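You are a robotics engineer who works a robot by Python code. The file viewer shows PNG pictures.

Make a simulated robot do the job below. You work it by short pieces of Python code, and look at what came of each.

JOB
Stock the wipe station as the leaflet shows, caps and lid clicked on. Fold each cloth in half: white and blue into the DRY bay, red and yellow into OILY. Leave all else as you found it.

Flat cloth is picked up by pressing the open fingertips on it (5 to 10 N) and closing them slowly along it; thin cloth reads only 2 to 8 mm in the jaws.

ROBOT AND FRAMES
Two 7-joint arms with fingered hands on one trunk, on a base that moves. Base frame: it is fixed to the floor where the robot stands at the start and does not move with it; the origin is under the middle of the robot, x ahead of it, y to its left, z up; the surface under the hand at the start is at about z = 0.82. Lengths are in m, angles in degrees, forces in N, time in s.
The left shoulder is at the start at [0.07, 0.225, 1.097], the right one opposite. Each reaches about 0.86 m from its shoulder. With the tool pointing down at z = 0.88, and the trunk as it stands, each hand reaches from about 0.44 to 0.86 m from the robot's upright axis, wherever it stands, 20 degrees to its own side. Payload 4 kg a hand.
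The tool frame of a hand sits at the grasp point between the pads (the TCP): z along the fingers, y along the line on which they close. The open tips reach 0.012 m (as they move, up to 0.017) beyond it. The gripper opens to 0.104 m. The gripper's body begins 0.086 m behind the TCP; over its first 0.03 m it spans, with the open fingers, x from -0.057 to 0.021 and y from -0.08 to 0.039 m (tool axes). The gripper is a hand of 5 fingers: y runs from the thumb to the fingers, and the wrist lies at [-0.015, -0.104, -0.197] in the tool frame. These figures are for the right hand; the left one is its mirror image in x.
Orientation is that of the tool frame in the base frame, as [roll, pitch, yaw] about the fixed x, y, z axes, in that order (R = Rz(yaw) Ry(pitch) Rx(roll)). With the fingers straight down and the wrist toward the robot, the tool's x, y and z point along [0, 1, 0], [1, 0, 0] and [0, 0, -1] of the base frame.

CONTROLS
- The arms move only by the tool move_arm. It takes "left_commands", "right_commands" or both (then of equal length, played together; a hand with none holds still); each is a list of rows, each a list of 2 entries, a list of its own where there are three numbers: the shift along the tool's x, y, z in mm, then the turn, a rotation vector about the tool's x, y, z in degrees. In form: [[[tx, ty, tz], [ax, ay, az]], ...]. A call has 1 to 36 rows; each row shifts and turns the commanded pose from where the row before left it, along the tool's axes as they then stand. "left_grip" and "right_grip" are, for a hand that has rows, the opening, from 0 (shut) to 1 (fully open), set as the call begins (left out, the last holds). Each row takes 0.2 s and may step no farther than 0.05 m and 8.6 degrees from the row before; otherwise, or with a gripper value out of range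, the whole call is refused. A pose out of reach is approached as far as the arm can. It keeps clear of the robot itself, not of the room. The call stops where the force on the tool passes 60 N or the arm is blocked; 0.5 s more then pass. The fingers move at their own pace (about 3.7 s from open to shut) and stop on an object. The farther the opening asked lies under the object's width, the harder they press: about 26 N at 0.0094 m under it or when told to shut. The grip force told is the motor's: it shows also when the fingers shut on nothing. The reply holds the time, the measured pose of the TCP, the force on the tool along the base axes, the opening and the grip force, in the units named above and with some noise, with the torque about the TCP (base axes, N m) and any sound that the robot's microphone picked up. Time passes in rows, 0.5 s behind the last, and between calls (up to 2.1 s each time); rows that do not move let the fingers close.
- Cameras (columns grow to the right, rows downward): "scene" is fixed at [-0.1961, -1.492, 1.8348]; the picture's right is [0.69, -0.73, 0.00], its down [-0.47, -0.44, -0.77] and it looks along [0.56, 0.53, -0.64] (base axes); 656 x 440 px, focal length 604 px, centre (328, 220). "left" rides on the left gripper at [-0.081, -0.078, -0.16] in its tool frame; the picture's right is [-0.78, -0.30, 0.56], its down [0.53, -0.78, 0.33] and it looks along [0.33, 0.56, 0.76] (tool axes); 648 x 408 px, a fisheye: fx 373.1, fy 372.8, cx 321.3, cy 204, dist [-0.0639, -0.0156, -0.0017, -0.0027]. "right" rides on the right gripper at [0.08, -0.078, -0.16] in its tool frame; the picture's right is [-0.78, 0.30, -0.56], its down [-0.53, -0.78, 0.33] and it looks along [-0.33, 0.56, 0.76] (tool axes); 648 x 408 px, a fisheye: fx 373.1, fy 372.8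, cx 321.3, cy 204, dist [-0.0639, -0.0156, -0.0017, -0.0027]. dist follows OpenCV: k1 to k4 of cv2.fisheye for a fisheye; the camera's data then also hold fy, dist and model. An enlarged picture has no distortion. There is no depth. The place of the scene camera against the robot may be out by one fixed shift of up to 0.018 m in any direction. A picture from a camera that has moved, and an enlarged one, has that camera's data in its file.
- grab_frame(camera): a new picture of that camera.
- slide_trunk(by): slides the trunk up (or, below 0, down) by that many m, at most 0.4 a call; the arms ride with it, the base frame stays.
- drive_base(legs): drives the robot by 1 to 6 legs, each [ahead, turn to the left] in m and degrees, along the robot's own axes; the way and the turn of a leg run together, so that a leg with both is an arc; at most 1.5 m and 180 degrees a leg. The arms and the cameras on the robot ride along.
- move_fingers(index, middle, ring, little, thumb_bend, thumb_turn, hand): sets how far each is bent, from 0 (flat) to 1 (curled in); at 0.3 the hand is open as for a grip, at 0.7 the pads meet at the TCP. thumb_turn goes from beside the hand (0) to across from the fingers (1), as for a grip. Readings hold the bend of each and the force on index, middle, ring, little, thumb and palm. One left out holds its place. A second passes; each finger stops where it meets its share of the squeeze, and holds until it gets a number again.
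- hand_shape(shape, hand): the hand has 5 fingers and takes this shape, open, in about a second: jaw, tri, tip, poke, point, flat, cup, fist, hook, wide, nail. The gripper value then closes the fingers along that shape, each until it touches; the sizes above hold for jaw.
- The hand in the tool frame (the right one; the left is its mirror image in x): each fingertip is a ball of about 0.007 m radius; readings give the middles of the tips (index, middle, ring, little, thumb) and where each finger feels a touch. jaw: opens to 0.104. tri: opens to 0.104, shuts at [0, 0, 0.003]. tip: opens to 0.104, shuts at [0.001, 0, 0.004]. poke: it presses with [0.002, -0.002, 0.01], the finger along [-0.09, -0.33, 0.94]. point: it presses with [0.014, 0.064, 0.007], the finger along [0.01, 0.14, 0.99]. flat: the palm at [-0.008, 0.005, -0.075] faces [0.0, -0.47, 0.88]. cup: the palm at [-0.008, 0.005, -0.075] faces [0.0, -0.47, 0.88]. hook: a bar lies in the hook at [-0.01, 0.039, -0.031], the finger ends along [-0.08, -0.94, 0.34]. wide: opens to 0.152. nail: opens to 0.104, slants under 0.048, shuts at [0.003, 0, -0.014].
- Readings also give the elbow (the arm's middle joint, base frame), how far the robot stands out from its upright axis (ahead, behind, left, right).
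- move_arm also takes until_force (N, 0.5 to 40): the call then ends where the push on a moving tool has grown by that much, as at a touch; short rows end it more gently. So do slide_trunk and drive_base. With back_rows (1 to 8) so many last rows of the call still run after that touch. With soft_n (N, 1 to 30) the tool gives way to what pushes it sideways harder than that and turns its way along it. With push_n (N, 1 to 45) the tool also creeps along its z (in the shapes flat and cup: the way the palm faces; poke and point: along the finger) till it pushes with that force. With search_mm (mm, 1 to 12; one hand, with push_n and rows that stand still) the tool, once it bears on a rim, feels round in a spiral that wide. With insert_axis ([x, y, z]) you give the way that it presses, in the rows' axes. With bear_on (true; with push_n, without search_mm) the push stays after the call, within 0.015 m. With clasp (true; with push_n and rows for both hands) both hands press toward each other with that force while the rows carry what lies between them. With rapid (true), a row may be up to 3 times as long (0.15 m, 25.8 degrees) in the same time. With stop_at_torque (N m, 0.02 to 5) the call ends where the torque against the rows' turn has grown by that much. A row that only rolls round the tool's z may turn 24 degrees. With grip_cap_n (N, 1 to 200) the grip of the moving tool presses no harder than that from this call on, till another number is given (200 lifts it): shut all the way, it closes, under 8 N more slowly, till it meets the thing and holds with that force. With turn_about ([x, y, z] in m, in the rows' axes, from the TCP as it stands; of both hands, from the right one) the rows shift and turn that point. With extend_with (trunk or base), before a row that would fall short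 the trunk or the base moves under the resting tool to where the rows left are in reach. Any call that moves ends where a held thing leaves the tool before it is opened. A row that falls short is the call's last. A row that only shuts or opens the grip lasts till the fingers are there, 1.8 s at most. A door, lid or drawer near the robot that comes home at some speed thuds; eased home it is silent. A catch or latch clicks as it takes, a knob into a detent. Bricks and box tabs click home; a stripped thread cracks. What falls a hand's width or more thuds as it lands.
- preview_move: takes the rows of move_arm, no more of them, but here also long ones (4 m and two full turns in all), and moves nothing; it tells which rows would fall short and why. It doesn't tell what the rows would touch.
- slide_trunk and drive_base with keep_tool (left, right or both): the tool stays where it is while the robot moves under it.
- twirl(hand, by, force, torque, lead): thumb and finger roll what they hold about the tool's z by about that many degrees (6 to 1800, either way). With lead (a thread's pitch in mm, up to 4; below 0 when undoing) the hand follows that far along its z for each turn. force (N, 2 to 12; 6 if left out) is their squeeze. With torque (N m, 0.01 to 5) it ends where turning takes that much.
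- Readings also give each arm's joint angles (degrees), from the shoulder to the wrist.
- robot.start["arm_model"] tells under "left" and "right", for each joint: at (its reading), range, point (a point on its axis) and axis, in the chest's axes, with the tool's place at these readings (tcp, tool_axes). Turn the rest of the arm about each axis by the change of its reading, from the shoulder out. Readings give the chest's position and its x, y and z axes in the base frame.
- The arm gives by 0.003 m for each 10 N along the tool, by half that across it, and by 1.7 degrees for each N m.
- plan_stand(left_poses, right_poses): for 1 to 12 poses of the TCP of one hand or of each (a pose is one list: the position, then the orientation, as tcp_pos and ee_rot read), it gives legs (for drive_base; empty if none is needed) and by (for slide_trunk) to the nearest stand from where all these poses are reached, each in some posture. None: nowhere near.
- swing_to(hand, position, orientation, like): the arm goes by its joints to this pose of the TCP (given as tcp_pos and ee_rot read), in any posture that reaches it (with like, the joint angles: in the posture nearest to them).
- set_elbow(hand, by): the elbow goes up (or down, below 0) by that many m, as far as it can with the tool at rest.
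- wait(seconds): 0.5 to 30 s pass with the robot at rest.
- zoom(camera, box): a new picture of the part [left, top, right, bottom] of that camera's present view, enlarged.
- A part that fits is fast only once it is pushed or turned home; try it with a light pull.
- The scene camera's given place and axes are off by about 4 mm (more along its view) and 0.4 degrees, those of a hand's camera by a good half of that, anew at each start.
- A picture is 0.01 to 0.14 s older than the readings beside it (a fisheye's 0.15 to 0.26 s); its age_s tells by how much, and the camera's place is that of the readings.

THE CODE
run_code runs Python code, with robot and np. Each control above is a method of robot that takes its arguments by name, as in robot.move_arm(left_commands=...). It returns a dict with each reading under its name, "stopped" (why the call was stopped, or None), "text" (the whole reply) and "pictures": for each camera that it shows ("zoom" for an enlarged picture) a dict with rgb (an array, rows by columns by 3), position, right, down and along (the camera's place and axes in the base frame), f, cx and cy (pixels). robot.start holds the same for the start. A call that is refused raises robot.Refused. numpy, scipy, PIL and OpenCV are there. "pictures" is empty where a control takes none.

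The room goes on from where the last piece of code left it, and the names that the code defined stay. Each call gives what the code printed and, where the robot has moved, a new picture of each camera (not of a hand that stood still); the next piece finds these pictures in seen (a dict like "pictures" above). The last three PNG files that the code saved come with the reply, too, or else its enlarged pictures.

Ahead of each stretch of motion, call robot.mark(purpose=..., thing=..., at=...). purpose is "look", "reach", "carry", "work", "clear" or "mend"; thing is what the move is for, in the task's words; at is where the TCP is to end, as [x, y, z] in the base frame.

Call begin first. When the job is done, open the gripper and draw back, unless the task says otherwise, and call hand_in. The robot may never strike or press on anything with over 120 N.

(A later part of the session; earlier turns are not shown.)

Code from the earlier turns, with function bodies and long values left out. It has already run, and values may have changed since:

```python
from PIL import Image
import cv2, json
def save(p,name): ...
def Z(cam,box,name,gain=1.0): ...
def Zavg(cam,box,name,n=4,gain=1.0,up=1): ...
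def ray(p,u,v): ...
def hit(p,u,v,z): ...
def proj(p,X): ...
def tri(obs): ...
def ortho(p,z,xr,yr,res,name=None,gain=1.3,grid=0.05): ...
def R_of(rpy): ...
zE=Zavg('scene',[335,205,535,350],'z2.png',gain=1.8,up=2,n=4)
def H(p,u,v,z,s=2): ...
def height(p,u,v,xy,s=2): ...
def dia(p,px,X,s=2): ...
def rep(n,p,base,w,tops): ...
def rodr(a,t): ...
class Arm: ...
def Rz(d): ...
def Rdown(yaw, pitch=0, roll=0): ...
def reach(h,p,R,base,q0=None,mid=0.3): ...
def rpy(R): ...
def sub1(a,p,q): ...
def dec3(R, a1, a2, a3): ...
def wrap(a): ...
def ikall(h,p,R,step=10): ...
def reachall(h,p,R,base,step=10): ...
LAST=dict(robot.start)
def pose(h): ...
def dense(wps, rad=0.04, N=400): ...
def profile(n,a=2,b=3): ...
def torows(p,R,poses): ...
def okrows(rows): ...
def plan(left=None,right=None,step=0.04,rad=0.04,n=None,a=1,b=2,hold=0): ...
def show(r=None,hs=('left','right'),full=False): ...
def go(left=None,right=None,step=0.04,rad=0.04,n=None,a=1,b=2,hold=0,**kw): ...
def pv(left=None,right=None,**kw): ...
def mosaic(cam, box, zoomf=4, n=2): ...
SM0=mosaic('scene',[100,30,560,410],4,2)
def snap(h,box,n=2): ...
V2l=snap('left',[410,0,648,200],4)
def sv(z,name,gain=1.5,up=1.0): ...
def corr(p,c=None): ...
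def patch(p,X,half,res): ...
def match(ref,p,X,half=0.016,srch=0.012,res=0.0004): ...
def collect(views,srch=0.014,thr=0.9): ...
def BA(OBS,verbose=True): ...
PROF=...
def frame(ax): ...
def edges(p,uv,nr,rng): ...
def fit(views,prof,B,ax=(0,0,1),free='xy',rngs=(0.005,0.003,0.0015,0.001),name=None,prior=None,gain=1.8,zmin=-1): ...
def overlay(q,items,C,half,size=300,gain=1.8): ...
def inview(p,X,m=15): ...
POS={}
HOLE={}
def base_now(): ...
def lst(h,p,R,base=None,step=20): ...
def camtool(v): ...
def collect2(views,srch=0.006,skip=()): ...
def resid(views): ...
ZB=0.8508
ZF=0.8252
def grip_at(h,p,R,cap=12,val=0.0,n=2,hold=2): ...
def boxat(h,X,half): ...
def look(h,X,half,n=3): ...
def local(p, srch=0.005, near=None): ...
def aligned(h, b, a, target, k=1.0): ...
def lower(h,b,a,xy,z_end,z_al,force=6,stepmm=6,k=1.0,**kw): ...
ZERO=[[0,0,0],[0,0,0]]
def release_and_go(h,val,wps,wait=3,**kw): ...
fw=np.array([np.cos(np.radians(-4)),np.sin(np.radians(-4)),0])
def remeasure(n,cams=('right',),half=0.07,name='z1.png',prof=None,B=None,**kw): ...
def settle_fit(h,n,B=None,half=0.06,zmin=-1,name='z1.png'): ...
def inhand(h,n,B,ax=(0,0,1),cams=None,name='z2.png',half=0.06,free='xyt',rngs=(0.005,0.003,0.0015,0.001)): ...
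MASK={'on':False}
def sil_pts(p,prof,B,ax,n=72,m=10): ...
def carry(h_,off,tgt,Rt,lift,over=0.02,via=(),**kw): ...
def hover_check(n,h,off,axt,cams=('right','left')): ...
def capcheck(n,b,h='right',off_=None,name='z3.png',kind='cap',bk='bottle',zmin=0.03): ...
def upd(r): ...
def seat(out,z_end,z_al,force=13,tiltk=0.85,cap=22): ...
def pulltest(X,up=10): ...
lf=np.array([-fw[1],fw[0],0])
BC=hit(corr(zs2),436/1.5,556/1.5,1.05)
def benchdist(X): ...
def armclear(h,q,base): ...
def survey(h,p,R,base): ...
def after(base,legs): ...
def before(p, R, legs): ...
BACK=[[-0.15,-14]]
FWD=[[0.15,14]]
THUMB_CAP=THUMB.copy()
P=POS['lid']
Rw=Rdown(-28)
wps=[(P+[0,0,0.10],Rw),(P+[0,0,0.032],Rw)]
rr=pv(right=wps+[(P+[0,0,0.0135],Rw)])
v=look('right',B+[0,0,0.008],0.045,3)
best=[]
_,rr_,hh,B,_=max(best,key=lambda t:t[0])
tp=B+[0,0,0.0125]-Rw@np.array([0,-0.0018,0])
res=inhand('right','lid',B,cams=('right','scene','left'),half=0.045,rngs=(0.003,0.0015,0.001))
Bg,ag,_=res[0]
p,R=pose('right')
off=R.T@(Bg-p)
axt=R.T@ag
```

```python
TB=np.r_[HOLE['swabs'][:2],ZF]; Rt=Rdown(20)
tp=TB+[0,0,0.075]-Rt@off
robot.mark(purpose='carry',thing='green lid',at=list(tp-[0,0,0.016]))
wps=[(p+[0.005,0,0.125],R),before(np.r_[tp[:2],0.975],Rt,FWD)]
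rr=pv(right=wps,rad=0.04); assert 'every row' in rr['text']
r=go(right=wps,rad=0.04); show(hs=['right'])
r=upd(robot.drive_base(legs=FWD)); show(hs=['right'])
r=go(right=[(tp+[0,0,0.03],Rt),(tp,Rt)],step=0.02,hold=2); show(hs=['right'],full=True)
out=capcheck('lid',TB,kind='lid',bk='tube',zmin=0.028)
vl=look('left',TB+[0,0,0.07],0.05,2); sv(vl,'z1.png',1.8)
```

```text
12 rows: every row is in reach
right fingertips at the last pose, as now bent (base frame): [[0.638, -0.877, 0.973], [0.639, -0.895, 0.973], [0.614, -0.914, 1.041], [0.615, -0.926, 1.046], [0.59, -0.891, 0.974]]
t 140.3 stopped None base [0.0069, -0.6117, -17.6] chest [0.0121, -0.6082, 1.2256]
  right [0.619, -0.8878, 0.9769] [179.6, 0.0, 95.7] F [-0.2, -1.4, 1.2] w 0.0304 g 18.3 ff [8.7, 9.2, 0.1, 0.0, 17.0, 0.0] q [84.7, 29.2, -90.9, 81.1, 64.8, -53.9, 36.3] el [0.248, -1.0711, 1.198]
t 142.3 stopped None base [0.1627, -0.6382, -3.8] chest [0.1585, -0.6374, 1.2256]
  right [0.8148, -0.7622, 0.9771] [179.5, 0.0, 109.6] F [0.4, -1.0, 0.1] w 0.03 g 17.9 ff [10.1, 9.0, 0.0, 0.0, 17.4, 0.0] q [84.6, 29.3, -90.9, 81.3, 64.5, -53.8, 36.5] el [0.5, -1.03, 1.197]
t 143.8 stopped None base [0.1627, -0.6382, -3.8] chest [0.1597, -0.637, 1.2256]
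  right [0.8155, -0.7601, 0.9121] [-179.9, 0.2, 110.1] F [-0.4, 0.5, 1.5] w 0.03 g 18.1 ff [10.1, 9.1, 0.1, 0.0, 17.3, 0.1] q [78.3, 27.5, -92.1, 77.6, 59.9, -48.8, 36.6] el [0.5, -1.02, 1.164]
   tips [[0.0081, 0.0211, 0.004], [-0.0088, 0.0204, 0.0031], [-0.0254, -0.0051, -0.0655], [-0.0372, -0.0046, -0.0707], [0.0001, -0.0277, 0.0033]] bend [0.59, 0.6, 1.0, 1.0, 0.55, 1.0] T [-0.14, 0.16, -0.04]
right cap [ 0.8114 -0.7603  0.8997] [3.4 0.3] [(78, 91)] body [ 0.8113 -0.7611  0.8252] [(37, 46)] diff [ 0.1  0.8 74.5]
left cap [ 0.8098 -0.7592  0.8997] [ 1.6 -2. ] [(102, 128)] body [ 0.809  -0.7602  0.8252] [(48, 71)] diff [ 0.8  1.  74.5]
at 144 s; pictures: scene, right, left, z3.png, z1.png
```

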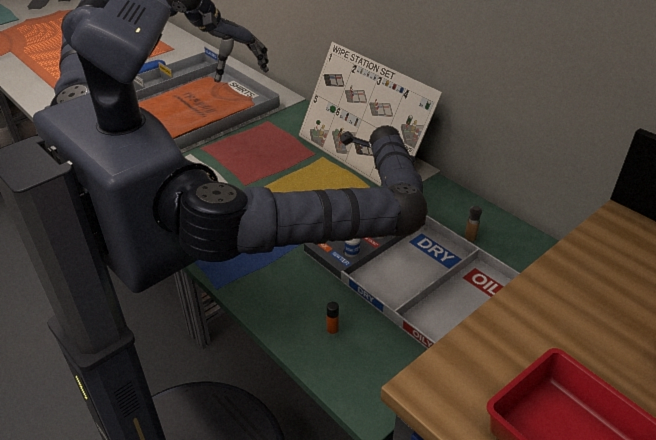

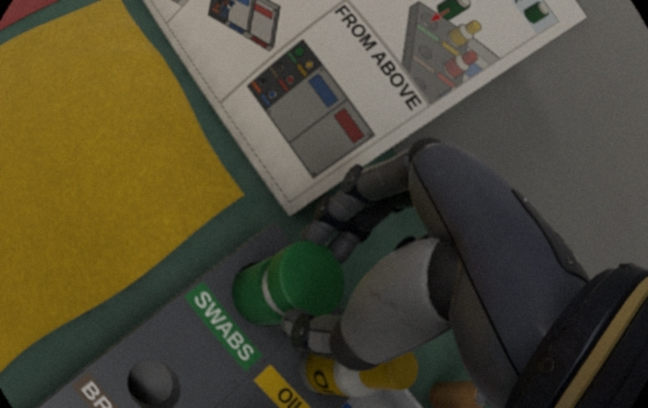

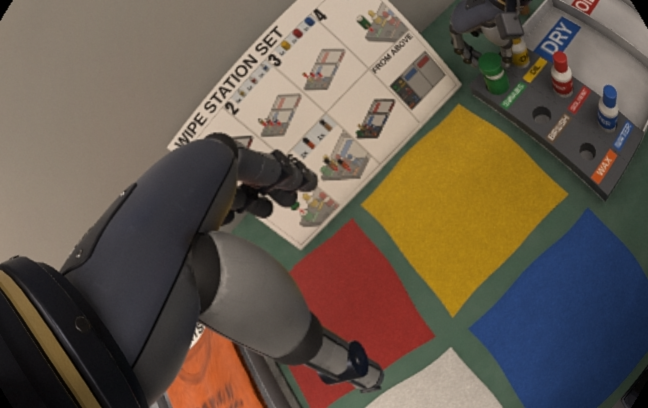

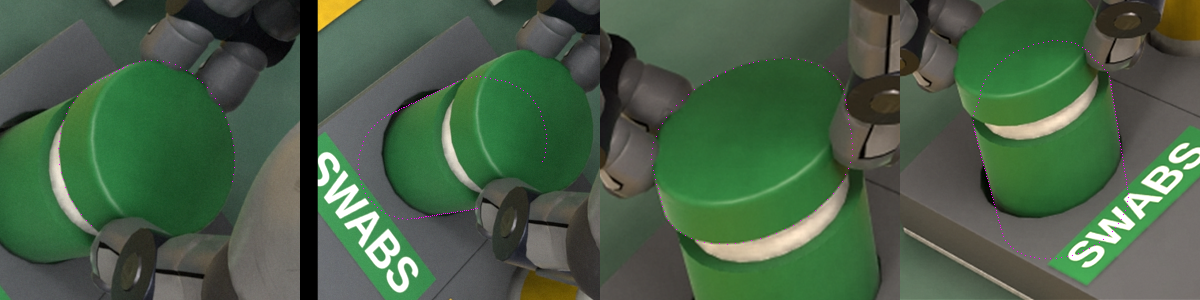

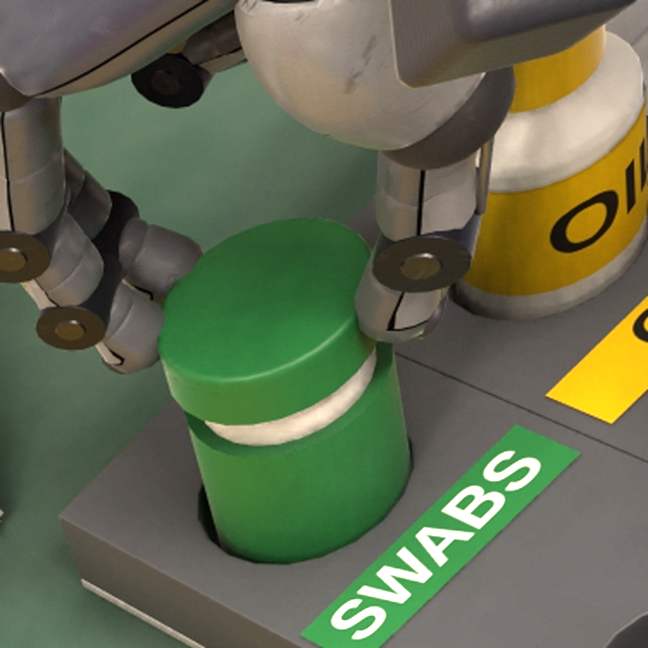

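```python
robot.mark(purpose='work',thing='green lid',at=list(tp-[0,0,0.016]))
r=seat(out,ZF+0.045,ZF+0.072,force=14,tiltk=0.8,cap=22)
if r.get('heard'): p_seat=pulltest(TB+[0,0,0.05])
else:
    vl=look('left',TB+[0,0,0.06],0.05,2); sv(vl,'z1.png',1.8)
```

```text
HEARD 146.1 snap
aim [ 0.8146 -0.7609  0.8828]
t 146.1 stopped stopped in row 8 (right hand): the force on the tool changed by as much as was asked; the commanded pose now lies on the row's line, as far along as the tool got base [0.1627, -0.6382, -3.8] chest [0.1586, -0.6369, 1.2253]
  right [0.8151, -0.7595, 0.896] [177.9, 1.1, 110.3] F [1.0, -0.8, 4.6] w 0.0289 g 22.3 ff [12.8, 9.9, 0.1, 0.0, 21.9, 0.0] q [76.9, 27.7, -93.6, 78.3, 55.0, -45.8, 40.1] el [0.498, -1.021, 1.156]
   tips [[0.0077, 0.02, 0.003], [-0.0096, 0.0194, 0.0039], [-0.0254, -0.0051, -0.0655], [-0.0372, -0.0046, -0.0707], [0.0008, -0.0263, 0.004]] bend [0.61, 0.61, 1.0, 1.0, 0.55, 1.0] T [0.15, 0.23, 0.09]
rim above foot 0.05840886324698713
t 146.9 stopped None base [0.1627, -0.6382, -3.8] chest [0.1594, -0.6371, 1.2254]
  right [0.8147, -0.7604, 0.904] [178.3, 1.4, 110.3] F [0.8, -0.5, -0.4] w 0.0289 g 21.8 ff [12.6, 10.9, 0.0, 0.0, 21.7, 0.0] q [77.7, 28.0, -93.3, 79.0, 55.7, -47.1, 39.7] el [0.498, -1.022, 1.16]
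at 147 s; pictures: scene, right, z1.png
```

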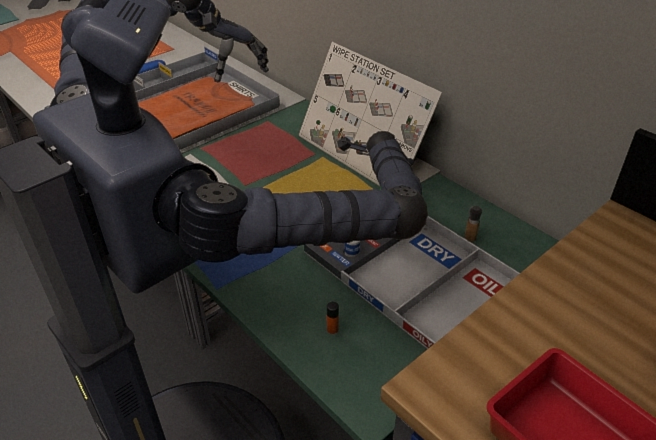

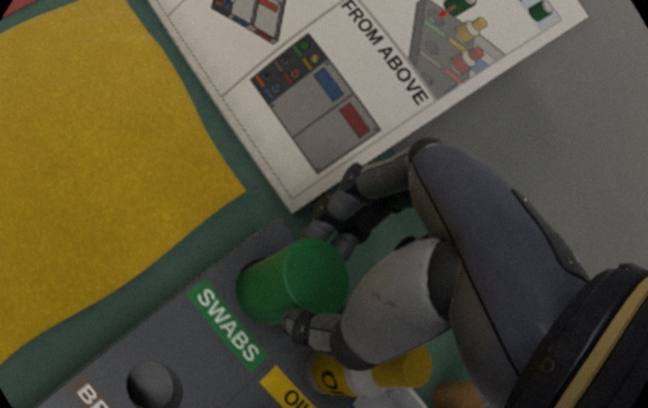

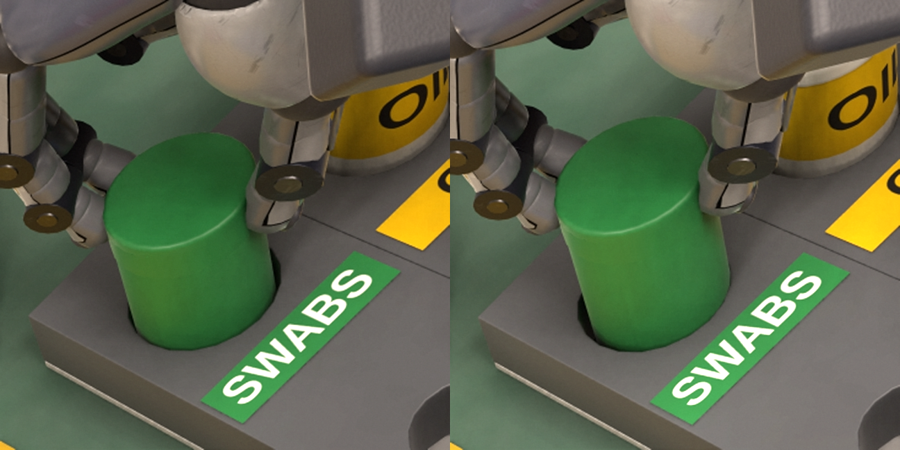

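```python
p,R=pose('right')
r=upd(robot.move_arm(right_commands=torows(p,R,[(p-[0,0,0.004],R),(p-[0,0,0.0075],R)]))); show(hs=['right'])
p,R=pose('right'); P=POS['brush']; Rw=Rdown(-10); side=Rw@np.array([-0.002,0,0])
wps=[(p+[0,0,0.085],R),(P+side+[-0.005,0,0.15],Rw),(P+side+[0,0,0.115],Rw)]
rr=pv(right=wps+[(P+[0,0,0.057],Rw)],rad=0.025); assert 'every row' in rr['text']
robot.mark(purpose='reach',thing='brush',at=list(P+[0,0,0.057]))
r=release_and_go('right',0.58,wps+[(P+side+[0,0,0.085],Rw)],rad=0.025,wait=3,b=3,hold=1); show(hs=['right'],full=True)
B,q=settle_fit('right','brush')
vs_=look('scene',P+[0,0,0.08],0.07,3); sv(vs_,'z3.png',2.2); vl=look('left',P+[0,0,0.08],0.08,2); sv(vl,'z2.png',1.8,0.8)
```

```text
t 147.6 stopped None base [0.1627, -0.6382, -3.8] chest [0.1597, -0.6371, 1.2254]
  right [0.815, -0.7603, 0.8968] [178.3, 1.3, 110.3] F [0.5, -0.6, 1.7] w 0.0293 g 15.5 ff [8.3, 8.3, 0.0, 0.0, 14.7, 0.0] q [76.9, 27.7, -93.3, 78.4, 55.2, -46.5, 39.7] el [0.498, -1.021, 1.156]
12 rows: every row is in reach
right fingertips at the last pose, as now bent (base frame): [[0.899, -0.974, 0.875], [0.895, -0.99, 0.875], [0.87, -1.003, 0.945], [0.867, -1.014, 0.95], [0.852, -0.974, 0.876]]
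t 152.0 stopped None base [0.1626, -0.6382, -3.8] chest [0.1596, -0.6373, 1.2258]
  right [0.8783, -0.98, 0.9065] [-179.9, -0.3, 79.5] F [0.3, 0.1, 1.5] w 0.0605 g 0.0 ff [0.0, 0.0, 0.1, 0.0, 0.0, 0.1] q [78.1, 34.7, -90.5, 56.8, 62.5, -47.6, 40.4] el [0.479, -1.056, 1.167]
   tips [[0.0072, 0.0368, 0.0049], [-0.0076, 0.0367, 0.0038], [-0.0249, -0.0065, -0.0559], [-0.0372, -0.0092, -0.061], [0.0, -0.0373, 0.0031]] bend [0.47, 0.47, 0.95, 0.96, 0.46, 1.0] T [-0.04, -0.04, -0.08]
brush seen at [ 0.8803 -0.9767  0.8222] [0.  1.4 0. ] [(131, 249)]
at 152 s; pictures: scene, right, z1.png, z3.png, z2.png
```

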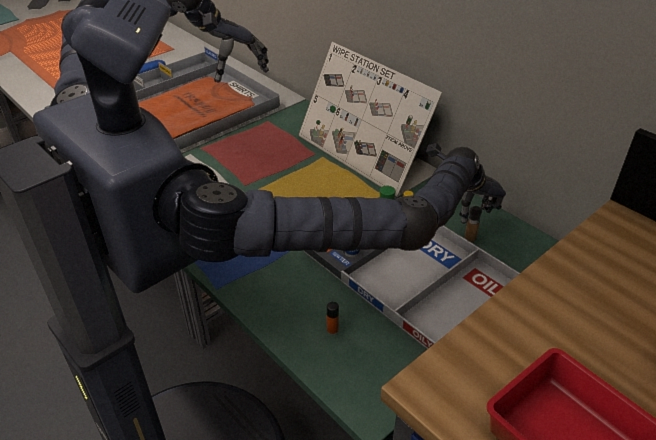

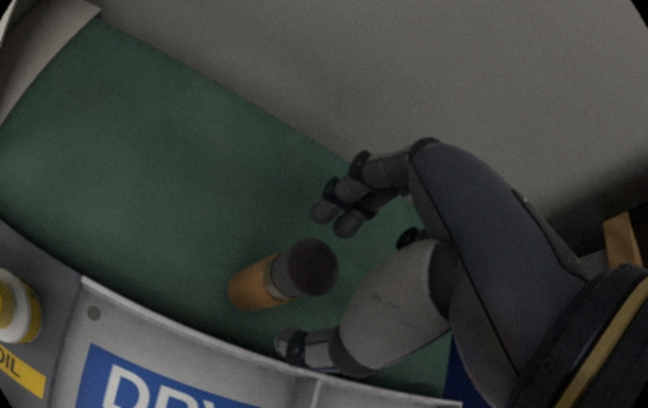

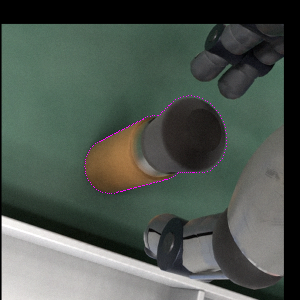

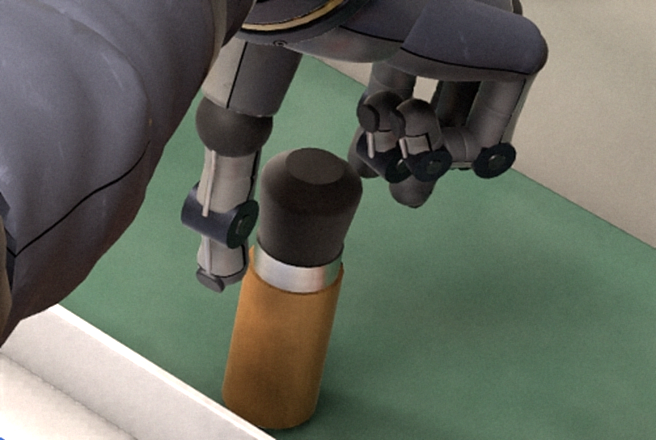

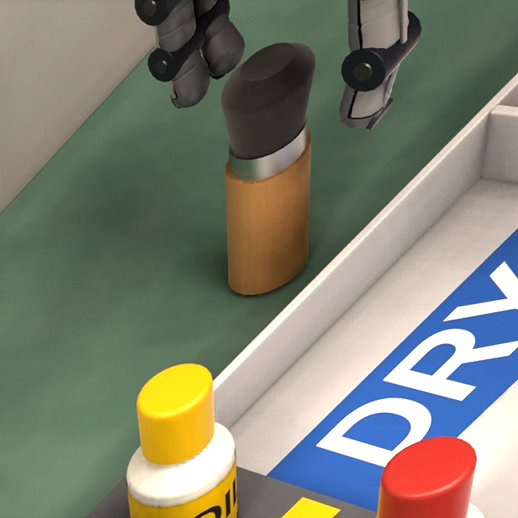

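```python
B=0.5*(B+P)
tp=B+[0,0,0.056]-Rw@np.array([0.001,-0.0015,0])
r=go(right=[(tp,Rw)],step=0.012,hold=0); show(hs=['right'],full=True)
r=upd(robot.move_arm(right_commands=[ZERO]*6,right_grip=0.0,grip_cap_n=14)); show(hs=['right'],full=True)
res=inhand('right','brush',B,cams=('right','scene','left'))
Bg,ag,_=res[0]
p,R=pose('right'); off=R.T@(Bg-p); axt=R.T@ag; print(off,axt, LAST.get('right_touch'))
```

```text
t 153.3 stopped None base [0.1627, -0.6382, -3.8] chest [0.1596, -0.6372, 1.2257]
  right [0.8814, -0.9794, 0.8789] [-180.0, 0.5, 80.1] F [-0.1, 0.5, 0.0] w 0.0605 g 0.1 ff [0.1, 0.0, 0.1, 0.0, 0.0, 0.1] q [75.5, 32.4, -90.4, 52.8, 61.7, -44.8, 39.1] el [0.483, -1.045, 1.153]
   tips [[0.0072, 0.0368, 0.0049], [-0.0076, 0.0367, 0.0038], [-0.0249, -0.0065, -0.0559], [-0.0372, -0.0092, -0.061], [0.0, -0.0373, 0.0031]] bend [0.47, 0.47, 0.95, 0.96, 0.46, 1.0] T [0.09, 0.0, -0.11]
t 156.0 stopped None base [0.1626, -0.6382, -3.8] chest [0.1596, -0.6372, 1.2257]
  right [0.8815, -0.9796, 0.8785] [-180.0, 0.5, 80.1] F [-0.3, 0.5, -0.2] w 0.0195 g 13.9 ff [7.6, 8.3, 0.0, 0.0, 12.8, 0.0] q [75.4, 32.4, -90.4, 52.7, 61.7, -44.7, 39.0] el [0.483, -1.044, 1.153]
   tips [[0.0093, 0.0163, 0.0041], [-0.0097, 0.0126, 0.0039], [-0.0246, -0.0057, -0.0638], [-0.0366, -0.0063, -0.0682], [-0.0006, -0.0218, 0.0031]] bend [0.62, 0.66, 1.0, 1.0, 0.6, 1.0] T [0.07, 0.01, -0.13]
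brush right [ 0.8808 -0.9769  0.8222] [ 0.013 -0.01   1.   ] [(157, 195)]
brush scene [ 0.8808 -0.9758  0.8222] [-0.005  0.008  1.   ] [(157, 243)]
brush left [ 0.8808 -0.9778  0.8222] [-0.003  0.005  1.   ] [(183, 232)]
[ 0.003  -0.0011  0.0563] [-0.0168  0.0142 -0.9998] [[0.0082, 0.0134, 0.0039], [-0.0043, 0.0089, 0.006], None, None, [0.0006, -0.0162, 0.003]]
at 156 s; pictures: scene, right, z2.png
```

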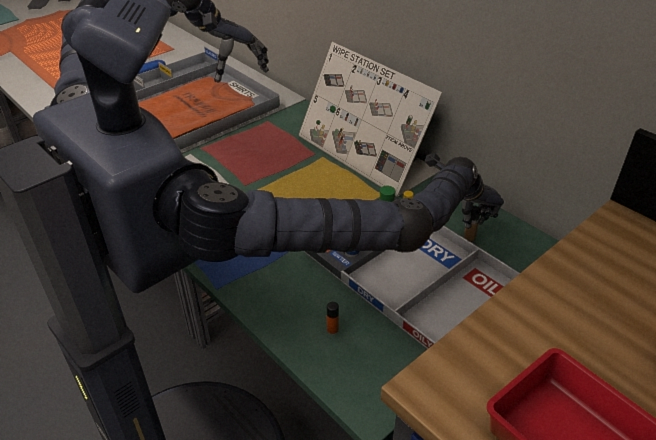

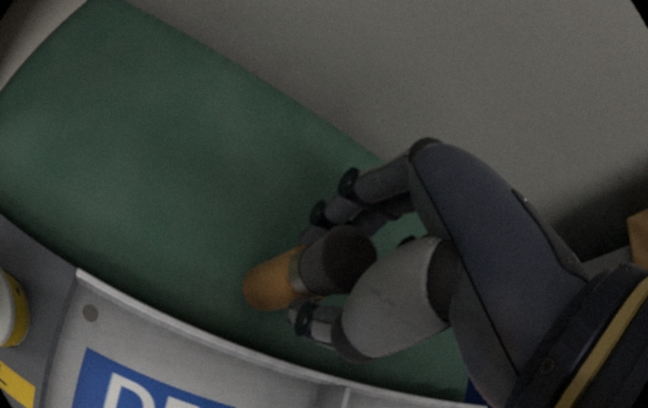

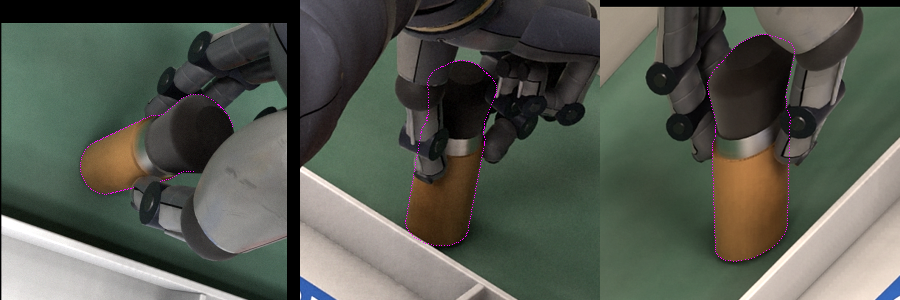

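```python
h=HOLE['brush']; Rt=Rdown(18)
robot.mark(purpose='carry',thing='brush',at=list(np.r_[h[:2],ZF+0.056]))
tp=np.r_[h[:2],ZB+0.012]-Rt@off
wps=[(p+[-0.01,0.005,0.135],R),(np.r_[tp[:2],1.012],Rt),(tp,Rt)]
rr=pv(right=wps,rad=0.035); assert 'every row' in rr['text']
r=go(right=wps,rad=0.035,b=3,hold=2); show(hs=['right'],full=True)
out=hover_check('brush',h,off,axt)
```

```text
14 rows: every row is in reach
right fingertips at the last pose, as now bent (base frame): [[0.73, -0.741, 0.916], [0.732, -0.76, 0.916], [0.719, -0.781, 0.984], [0.723, -0.792, 0.989], [0.697, -0.762, 0.917]]
t 159.6 stopped None base [0.1626, -0.6382, -3.8] chest [0.1595, -0.6372, 1.2247]
  right [0.717, -0.755, 0.9192] [179.7, 0.0, 107.9] F [0.1, -0.3, 0.5] w 0.0191 g 13.6 ff [8.5, 7.3, 0.0, 0.0, 12.9, 0.0] q [78.7, 37.4, -94.9, 104.0, 47.1, -57.3, 57.9] el [0.47, -1.068, 1.169]
   tips [[0.0093, 0.0163, 0.0041], [-0.0082, 0.0129, 0.0042], [-0.025, -0.0042, -0.0661], [-0.037, -0.0056, -0.0706], [-0.0006, -0.0218, 0.0031]] bend [0.62, 0.65, 1.0, 1.0, 0.6, 1.0] T [0.08, 0.19, -0.11]
brush right [ 0.7149 -0.7517  0.8629] [ 0.01  -0.022  1.   ] [(166, 193)]
brush left [ 0.7134 -0.7519  0.8629] [ 0.008 -0.03   1.   ] [(208, 272)]
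    right marks 3 [ 1.1 -0.5] foot-hole [-1.5  1.1] lean [ 0.6 -1.2]
    left marks 4 [-0.1 -0.4] foot-hole [-1.8  0.8] lean [ 0.4 -1.7]
at 160 s; pictures: scene, right, z2.png
```

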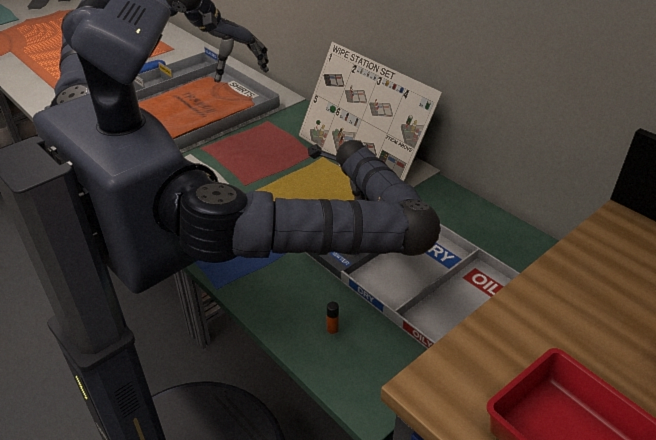

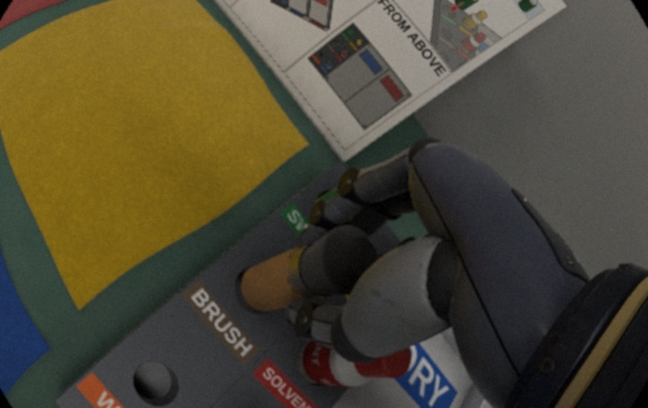

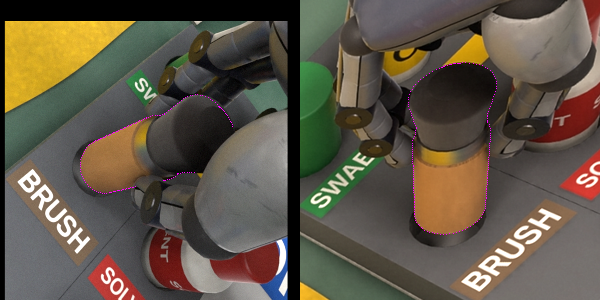

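```python
b=np.mean([o[0] for o in out],0); a=np.mean([o[1] for o in out],0)
r=lower('right',b,a,h[:2],ZF-0.0005,ZB+0.008); show(hs=['right'])
dz=pose('right')[0][2]-ZF-0.0563; print(dz); assert abs(dz)<0.003
p,R=pose('right'); P=POS['wax']; Rw=Rdown(-18)
wps=[(p+[0,0,0.095],R),before(P+[0,0,0.15],Rw,BACK)]; print(wps[-1][0])
rr=pv(right=wps,rad=0.02); assert 'every row' in rr['text']
robot.mark(purpose='reach',thing='wax stick',at=list(P+[0,0,0.05]))
r=release_and_go('right',0.52,wps,rad=0.02,wait=4); show(hs=['right'])
r=upd(robot.drive_base(legs=BACK)); show(hs=['right'])
r=go(right=[(P+[0,0,0.11],Rw),(P+[0,0,0.05],Rw)],step=0.035,b=3,hold=2); show(hs=['right'],full=True)
B,q=settle_fit('right','wax')
```

```text
aim [ 0.7182 -0.7545  0.8811]
t 161.7 stopped None base [0.1626, -0.6382, -3.8] chest [0.1593, -0.6372, 1.2248]
  right [0.7186, -0.754, 0.8818] [179.7, 1.1, 107.9] F [0.2, -1.3, 3.3] w 0.0191 g 14.3 ff [9.0, 6.6, 0.0, 0.0, 13.2, 0.1] q [74.6, 35.6, -96.0, 101.0, 41.8, -55.4, 59.1] el [0.471, -1.06, 1.149]
0.00029999999999998084
[ 0.6372 -0.8438  0.9722]
7 rows: every row is in reach
right fingertips at the last pose, as now bent (base frame): [[0.654, -0.837, 0.968], [0.649, -0.854, 0.968], [0.631, -0.868, 1.038], [0.628, -0.88, 1.044], [0.616, -0.841, 0.969]]
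t 165.3 stopped None base [0.1627, -0.6382, -3.8] chest [0.1592, -0.6375, 1.2251]
  right [0.6366, -0.8445, 0.972] [179.8, 0.5, 86.1] F [0.6, 0.0, 1.8] w 0.0534 g 0.0 ff [0.0, 0.0, 0.1, 0.0, 0.0, 0.0] q [82.1, 53.7, -92.5, 127.0, 44.2, -77.3, 79.3] el [0.4059, -1.134, 1.195]
t 167.4 stopped None base [0.0074, -0.6091, -17.7] chest [0.0119, -0.6094, 1.2251]
  right [0.4254, -0.925, 0.9716] [180.0, 0.4, 72.3] F [-0.4, 1.0, -0.2] w 0.0534 g 0.1 ff [0.1, 0.0, 0.1, 0.1, 0.0, 0.0] q [82.1, 53.7, -92.4, 126.8, 44.5, -77.1, 79.1] el [0.131, -1.151, 1.195]
t 168.8 stopped None base [0.0074, -0.6091, -17.7] chest [0.0106, -0.6092, 1.2246]
  right [0.4256, -0.925, 0.8723] [179.8, 0.0, 72.2] F [0.1, -0.4, 0.8] w 0.0538 g 0.0 ff [0.0, 0.0, 0.1, 0.0, 0.0, 0.0] q [71.0, 51.2, -98.5, 120.2, 29.2, -68.7, 84.6] el [0.133, -1.142, 1.15]
   tips [[0.0077, 0.0337, 0.0048], [-0.0088, 0.0342, 0.0035], [-0.0246, -0.0071, -0.0549], [-0.0365, -0.0076, -0.0619], [-0.0003, -0.0356, 0.0025]] bend [0.49, 0.49, 0.95, 0.97, 0.49, 1.0] T [0.03, 0.05, 0.14]
wax seen at [ 0.4274 -0.9263  0.8222] [ 1.4 -1.   0. ] [(90, 176)]
at 169 s; pictures: scene, right, left, z1.png
```

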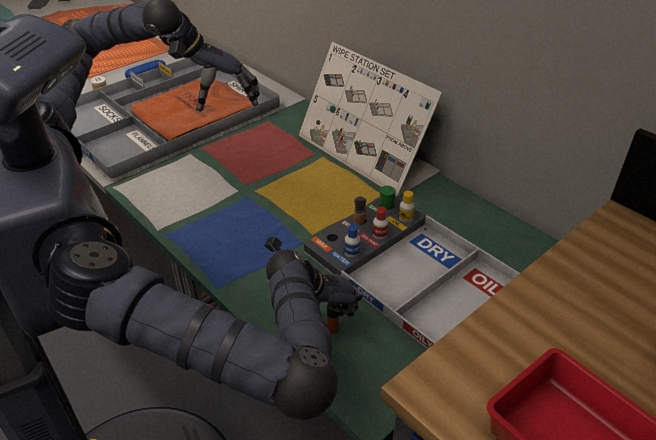

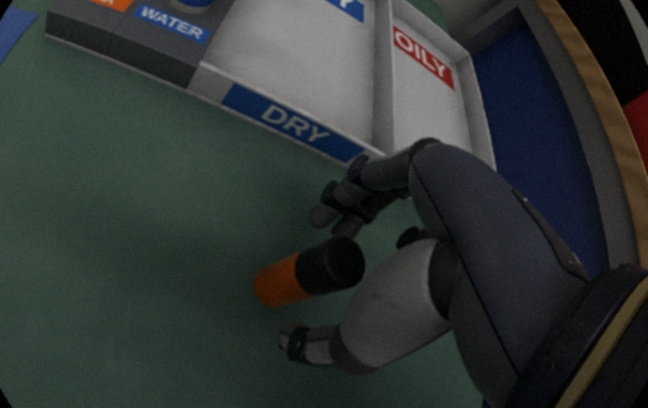

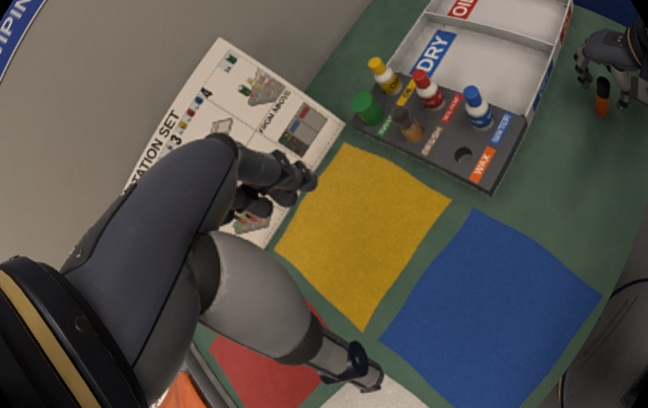

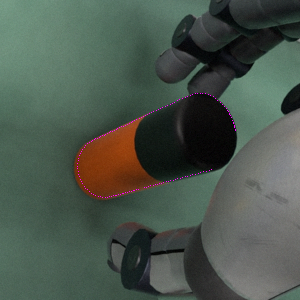

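```python
v=look('right',B+[0,0,0.04],0.06,3); best=[]
for rr_ in(0.0122,0.0125,0.0128,0.0131):
    for hh in(0.076,0.077,0.078,0.079,0.08):
        pr=[(rr_,0.0),(rr_,hh-0.003),(rr_-0.0025,hh)]
        b1,a1,q1=fit([v],pr,P,rngs=(0.003,0.0015,0.001)); b2,a2,q2=fit([SM0],pr,P,rngs=(0.003,0.0015,0.001))
        best.append((q1[0][0]/q1[0][1]+q2[0][0]/q2[0][1],rr_,hh,b1.round(4),b2.round(4)))
for x in sorted(best,key=lambda t:-t[0])[:3]: print(x)
_,rr_,hh,B,_=max(best,key=lambda t:t[0]); PROF['wax']=[(rr_,0.0),(rr_,hh-0.003),(rr_-0.0025,hh)]
r=grip_at('right',B+[0,0,0.05]-Rw@np.array([0,-0.0015,0]),Rw,cap=14,hold=6); show(hs=['right'],full=True)
THUMB=THUMB_CAP
res=inhand('right','wax',B,name='z1.png'); Bg,ag,_=res[0]
p,R=pose('right'); off=R.T@(Bg-p); axt=R.T@ag; print(off,axt)
assert LAST['right_finger_force']>7 and np.linalg.norm(off[:2])<0.007
h=HOLE['wax']; Rt=Rdown(16)
robot.mark(purpose='carry',thing='wax stick',at=list(np.r_[h[:2],ZF+0.05]))
tp=np.r_[h[:2],ZB+0.012]-Rt@off
wps=[(p+[0.005,0.005,0.07],R),(np.array([0.52,-0.78,0.975]),Rdown(5)),(np.r_[tp[:2],0.975],Rt),(tp,Rt)]
rr=pv(right=wps,rad=0.035); assert 'every row' in rr['text']
r=go(right=wps,rad=0.035,b=3,hold=2); show(hs=['right'],full=True)
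out=hover_check('wax',h,off,axt)
```

```text
(1.7959302325581397, 0.0128, 0.077, array([ 0.4266, -0.925 ,  0.8222]), array([ 0.4264, -0.9248,  0.8222]))
(1.7749796692870696, 0.0128, 0.078, array([ 0.4264, -0.9248,  0.8222]), array([ 0.4258, -0.9254,  0.8222]))
(1.630833200911065, 0.0125, 0.078, array([ 0.4266, -0.9246,  0.8222]), array([ 0.426 , -0.9251,  0.8222]))
t 170.9 stopped None base [0.0074, -0.6091, -17.7] chest [0.0108, -0.6091, 1.2246]
  right [0.428, -0.9257, 0.8721] [-179.8, -0.3, 71.7] F [-0.6, -0.4, 0.2] w 0.016 g 12.8 ff [7.0, 4.8, 0.1, 0.0, 12.0, 0.0] q [71.1, 51.0, -98.2, 119.5, 30.0, -68.6, 84.5] el [0.135, -1.141, 1.15]
   tips [[0.0093, 0.0134, 0.0046], [-0.0087, 0.0114, 0.0042], [-0.0243, -0.0067, -0.0596], [-0.0357, -0.0067, -0.0652], [0.0, -0.0197, 0.0032]] bend [0.64, 0.67, 0.98, 0.99, 0.61, 1.0] T [-0.01, -0.15, 0.04]
wax right [ 0.4256 -0.9246  0.8222] [ 0.019 -0.006  1.   ] [(114, 136)]
[ 0.     -0.0025  0.0499] [ 0.0053  0.0167 -0.9998]
12 rows: every row is in reach
right fingertips at the last pose, as now bent (base frame): [[0.632, -0.731, 0.907], [0.636, -0.748, 0.908], [0.622, -0.769, 0.972], [0.625, -0.779, 0.978], [0.602, -0.748, 0.909]]
t 174.0 stopped None base [0.0074, -0.6091, -17.7] chest [0.0109, -0.6091, 1.2235]
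  right [0.6219, -0.7428, 0.9114] [-179.9, 0.4, 106.0] F [0.0, -0.5, 0.5] w 0.0152 g 13.6 ff [7.8, 6.0, 0.1, 0.1, 13.4, 0.0] q [78.6, 12.3, -93.3, 74.9, 57.6, -51.0, 39.4] el [0.298, -0.991, 1.158]
   tips [[0.0097, 0.0135, 0.0039], [-0.0091, 0.0108, 0.0043], [-0.0247, -0.0039, -0.0644], [-0.0368, -0.0063, -0.0707], [0.0005, -0.021, 0.0031]] bend [0.65, 0.67, 1.0, 1.0, 0.62, 1.0] T [0.25, 0.05, -0.05]
wax right [ 0.6191 -0.7438  0.8615] [0.015 0.014 1.   ] [(118, 133)]
wax left [ 0.6179 -0.7438  0.8615] [0.    0.018 1.   ] [(143, 167)]
    right marks 2 [ 1.1 -0.5] foot-hole [-1.8  0.8] lean [0.9 0.8]
    left marks 2 [-0.2 -0.1] foot-hole [-1.8  0.4] lean [0. 1.]
at 174 s; pictures: scene, right, z1.png, z2.png
```

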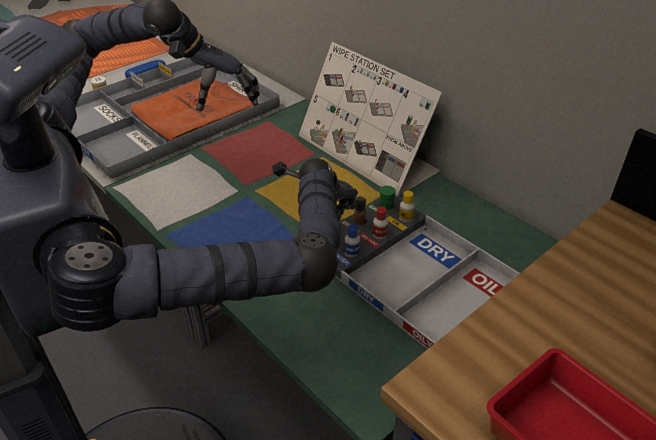

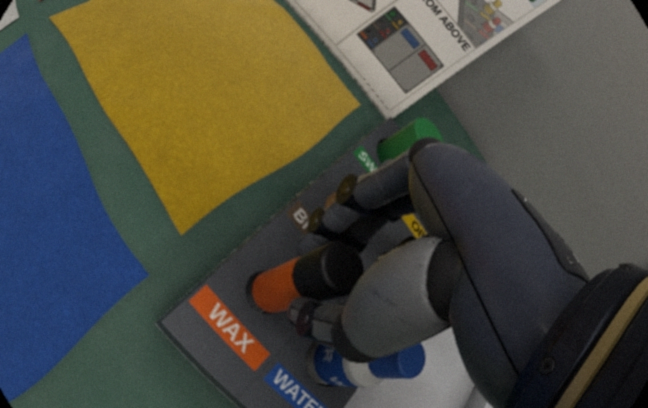

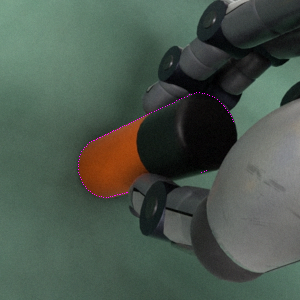

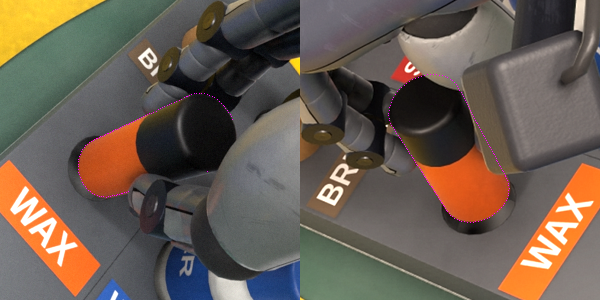

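```python
b=np.mean([o[0] for o in out],0); a=np.mean([o[1] for o in out],0)
r=lower('right',b,a,h[:2],ZF-0.0005,ZB+0.007); show(hs=['right'])
dz=pose('right')[0][2]-ZF-0.05; print(dz); assert abs(dz)<0.003
p,R=pose('right')
robot.mark(purpose='clear',thing='wax stick',at=list(p+[0,0,0.11]))
r=release_and_go('right',0.45,[(p+[0,0,0.11],R)],wait=3); show()
vs_=look('scene',np.array([0.71,-0.79,0.88]),0.15,3); sv(vs_,'z1.png',2.0,1.3)
vl=look('left',np.array([0.71,-0.79,0.88]),0.15,2); sv(vl,'z2.png',1.8)
```

```text
aim [ 0.6233 -0.7442  0.8746]
t 175.9 stopped None base [0.0074, -0.6091, -17.7] chest [0.0107, -0.609, 1.2236]
  right [0.6229, -0.7441, 0.876] [179.5, -0.5, 106.0] F [-0.2, -0.2, 3.9] w 0.0156 g 13.6 ff [7.9, 6.2, 0.0, 0.0, 13.8, 0.1] q [74.6, 11.9, -93.7, 72.1, 55.0, -47.0, 39.1] el [0.294, -0.987, 1.136]
0.0007999999999999535
t 179.0 stopped None base [0.0074, -0.6091, -17.7] chest [0.0108, -0.6091, 1.2239]
  left [0.5065, -0.5374, 1.1895] [-180.0, 0.0, 57.3] F [-0.9, 0.0, 0.0] w 0.1037 g 0.0 ff [0.0, 0.0, 0.0, 0.1, 0.0, 0.1] q [105.0, 65.0, -72.8, 125.6, -93.7, 85.7, -133.0] el [0.377, -0.185, 1.27]
  right [0.6227, -0.7438, 0.9851] [179.4, -0.5, 106.0] F [-1.1, -0.4, 0.3] w 0.0464 g 0.0 ff [0.1, 0.1, 0.0, 0.1, 0.0, 0.0] q [84.2, 14.1, -89.0, 78.6, 63.1, -56.7, 37.7] el [0.298, -1.001, 1.192]
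at 179 s; pictures: scene, right, z1.png, z2.png
```

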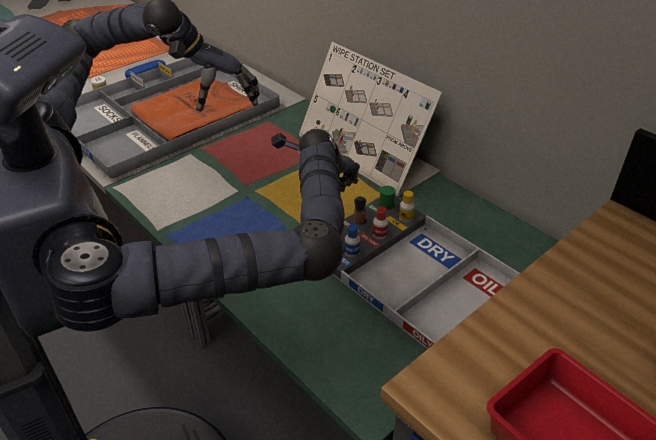

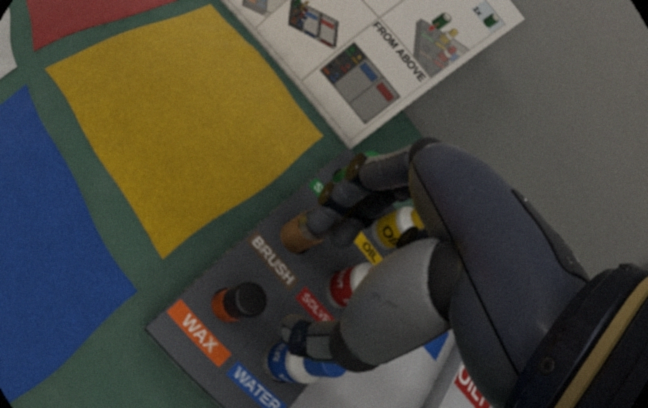

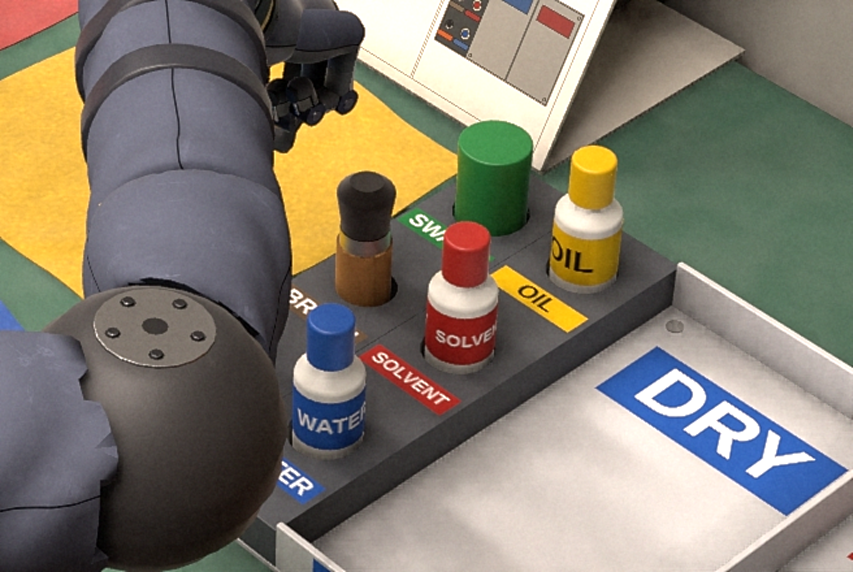

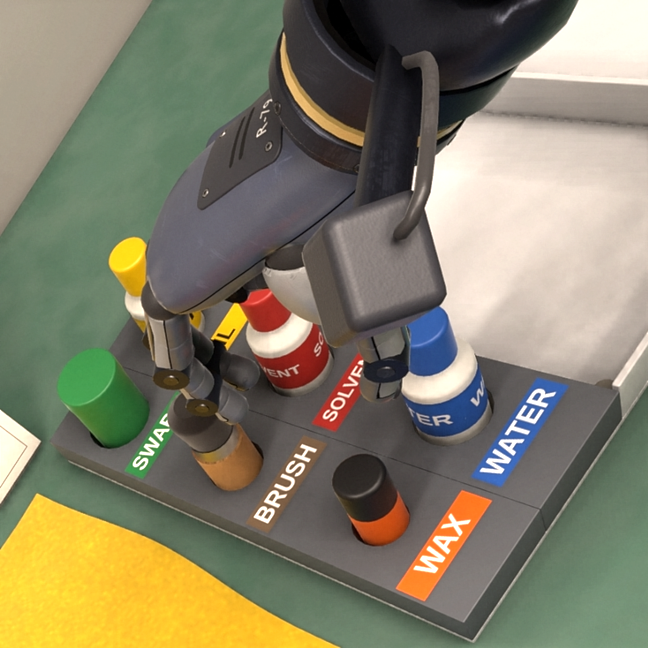

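```python
RES=0.0007; XR=(0.28,0.98); YR=(-1.25,-0.08)
O=ortho(corr(SM0),0.8232,XR,YR,RES,None,gain=1.0,grid=None)
def o2w(c,r,XR=XR,YR=YR,RES=RES): return np.stack([XR[1]-np.asarray(r)*RES,YR[1]-np.asarray(c)*RES],-1)
def w2o(P,XR=XR,YR=YR,RES=RES): P=np.atleast_2d(P); return np.stack([(YR[1]-P[:,1])/RES,(XR[1]-P[:,0])/RES],-1)
def cmask(im,col):
    hsv=cv2.cvtColor(cv2.GaussianBlur(im,(0,0),1.2),cv2.COLOR_RGB2HSV).astype(int); Hh,Ss,Vv=hsv[...,0],hsv[...,1],hsv[...,2]
    if col=='blue': return (Hh>100)&(Hh<130)&(Ss>80)&(Vv>25)
    if col=='red': return ((Hh<9)|(Hh>170))&(Ss>95)&(Vv>25)
    if col=='yellow': return (Hh>14)&(Hh<32)&(Ss>130)&(Vv>35)
    return (Ss<55)&(Vv>95)
CL={}; vis=np.clip(O*1.4,0,255).astype(np.uint8)
for col,c0 in dict(white=(0.49,-0.26),blue=(0.47,-0.54),red=(0.78,-0.28),yellow=(0.76,-0.57)).items():
    m=cv2.morphologyEx(cmask(O,col).astype(np.uint8),cv2.MORPH_OPEN,np.ones((5,5))); n,lab=cv2.connectedComponents(m); u=w2o(np.array(c0))[0].astype(int); m=(lab==lab[u[1],u[0]])
    rr_,cc_=np.nonzero(m); W=o2w(cc_,rr_); a=W@fw[:2]; b=W@lf[:2]
    cor=np.array([W[np.argmax(sa*a+sb*b)] for sa,sb in((-1,1),(-1,-1),(1,-1),(1,1))])  # near-left, near-right, far-right, far-left
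    CL[col]=dict(c=W.mean(0),cor=cor,area=m.sum()*RES**2,mask=m)
    e1=(cor[3]-cor[0]+cor[2]-cor[1])/2; e2=(cor[0]-cor[1]+cor[3]-cor[2])/2
    print(col,W.mean(0),'area',round(m.sum()*RES**2,4),'sides',[round(np.linalg.norm(cor[i]-cor[(i+1)%4]),3) for i in range(4)],'dir',round(np.degrees(np.arctan2(e1[1],e1[0])),1),round(np.degrees(np.arctan2(e2[1],e2[0]))-90,1),'\n',cor.round(3).tolist())
    for q_ in w2o(cor): cv2.circle(vis,(int(q_[0]),int(q_[1])),4,(255,0,255),1)
Image.fromarray(vis).resize((1253,750)).save('z1.png')
zw=0.8525
WC={n:H(corr(zE),u,v,zw) for n,(u,v) in dict(nl=(92,402),fl=(606,68),fm=(921,268),nm=(412,640)).items()}
for n,(u,v) in dict(fr=(441,471),nr=(868,445),fm2=(326,597),nm2=(652,634),nl2=(476,795)).items(): WC[n]=H(corr(V2l),u,v,zw,1.5)
for n,X in WC.items(): print(n,X,'table frame',round(X@fw,4),round(X@lf,4))
for n in HOLE: print(n,round(HOLE[n]@fw,4),round(HOLE[n]@lf,4))
print('bench',BC@fw,BC@lf)
```

```text
white [ 0.4849 -0.2801] area 0.0513 sides [np.float64(0.249), np.float64(0.252), np.float64(0.187), np.float64(0.262)] dir -12.4 -5.2 
 [[0.377, -0.128], [0.356, -0.376], [0.607, -0.4], [0.625, -0.214]]
blue [ 0.4717 -0.5459] area 0.0618 sides [np.float64(0.248), np.float64(0.251), np.float64(0.25), np.float64(0.252)] dir -7.3 -6.9 
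 [[0.358, -0.404], [0.329, -0.65], [0.578, -0.683], [0.608, -0.435]]
red [ 0.7792 -0.2918] area 0.0626 sides [np.float64(0.248), np.float64(0.25), np.float64(0.248), np.float64(0.251)] dir -7.9 -7.4 
 [[0.667, -0.149], [0.636, -0.394], [0.883, -0.429], [0.916, -0.183]]
yellow [ 0.7552 -0.5711] area 0.0625 sides [np.float64(0.248), np.float64(0.25), np.float64(0.248), np.float64(0.252)] dir -5.4 -5.2 
 [[0.637, -0.433], [0.615, -0.68], [0.864, -0.704], [0.888, -0.457]]
nl [ 0.5482 -0.8414  0.8525] table frame 0.6055 -0.8011
fl [ 0.8428 -0.8666  0.8525] table frame 0.9012 -0.8057
fm [ 0.8268 -1.0311  0.8525] table frame 0.8968 -0.9709
nm [ 0.5373 -1.0048  0.8525] table frame 0.6061 -0.9648
fr [ 0.8145 -1.1993  0.8525] table frame 0.8962 -1.1396
nr [ 0.5183 -1.1752  0.8525] table frame 0.5991 -1.1362
fm2 [ 0.8242 -1.0305  0.8525] table frame 0.8941 -0.9705
nm2 [ 0.5349 -1.0067  0.8525] table frame 0.6038 -0.9669
nl2 [ 0.5469 -0.8375  0.8525] table frame 0.604 -0.7973
swabs 0.862 -0.702
oil 0.861 -0.7699
brush 0.7661 -0.7006
solvent 0.765 -0.7685
wax 0.6702 -0.6991
water 0.6691 -0.7671
bench 0.3374318589362194 -1.1665360281710933
at 179 s; pictures: z1.png
```

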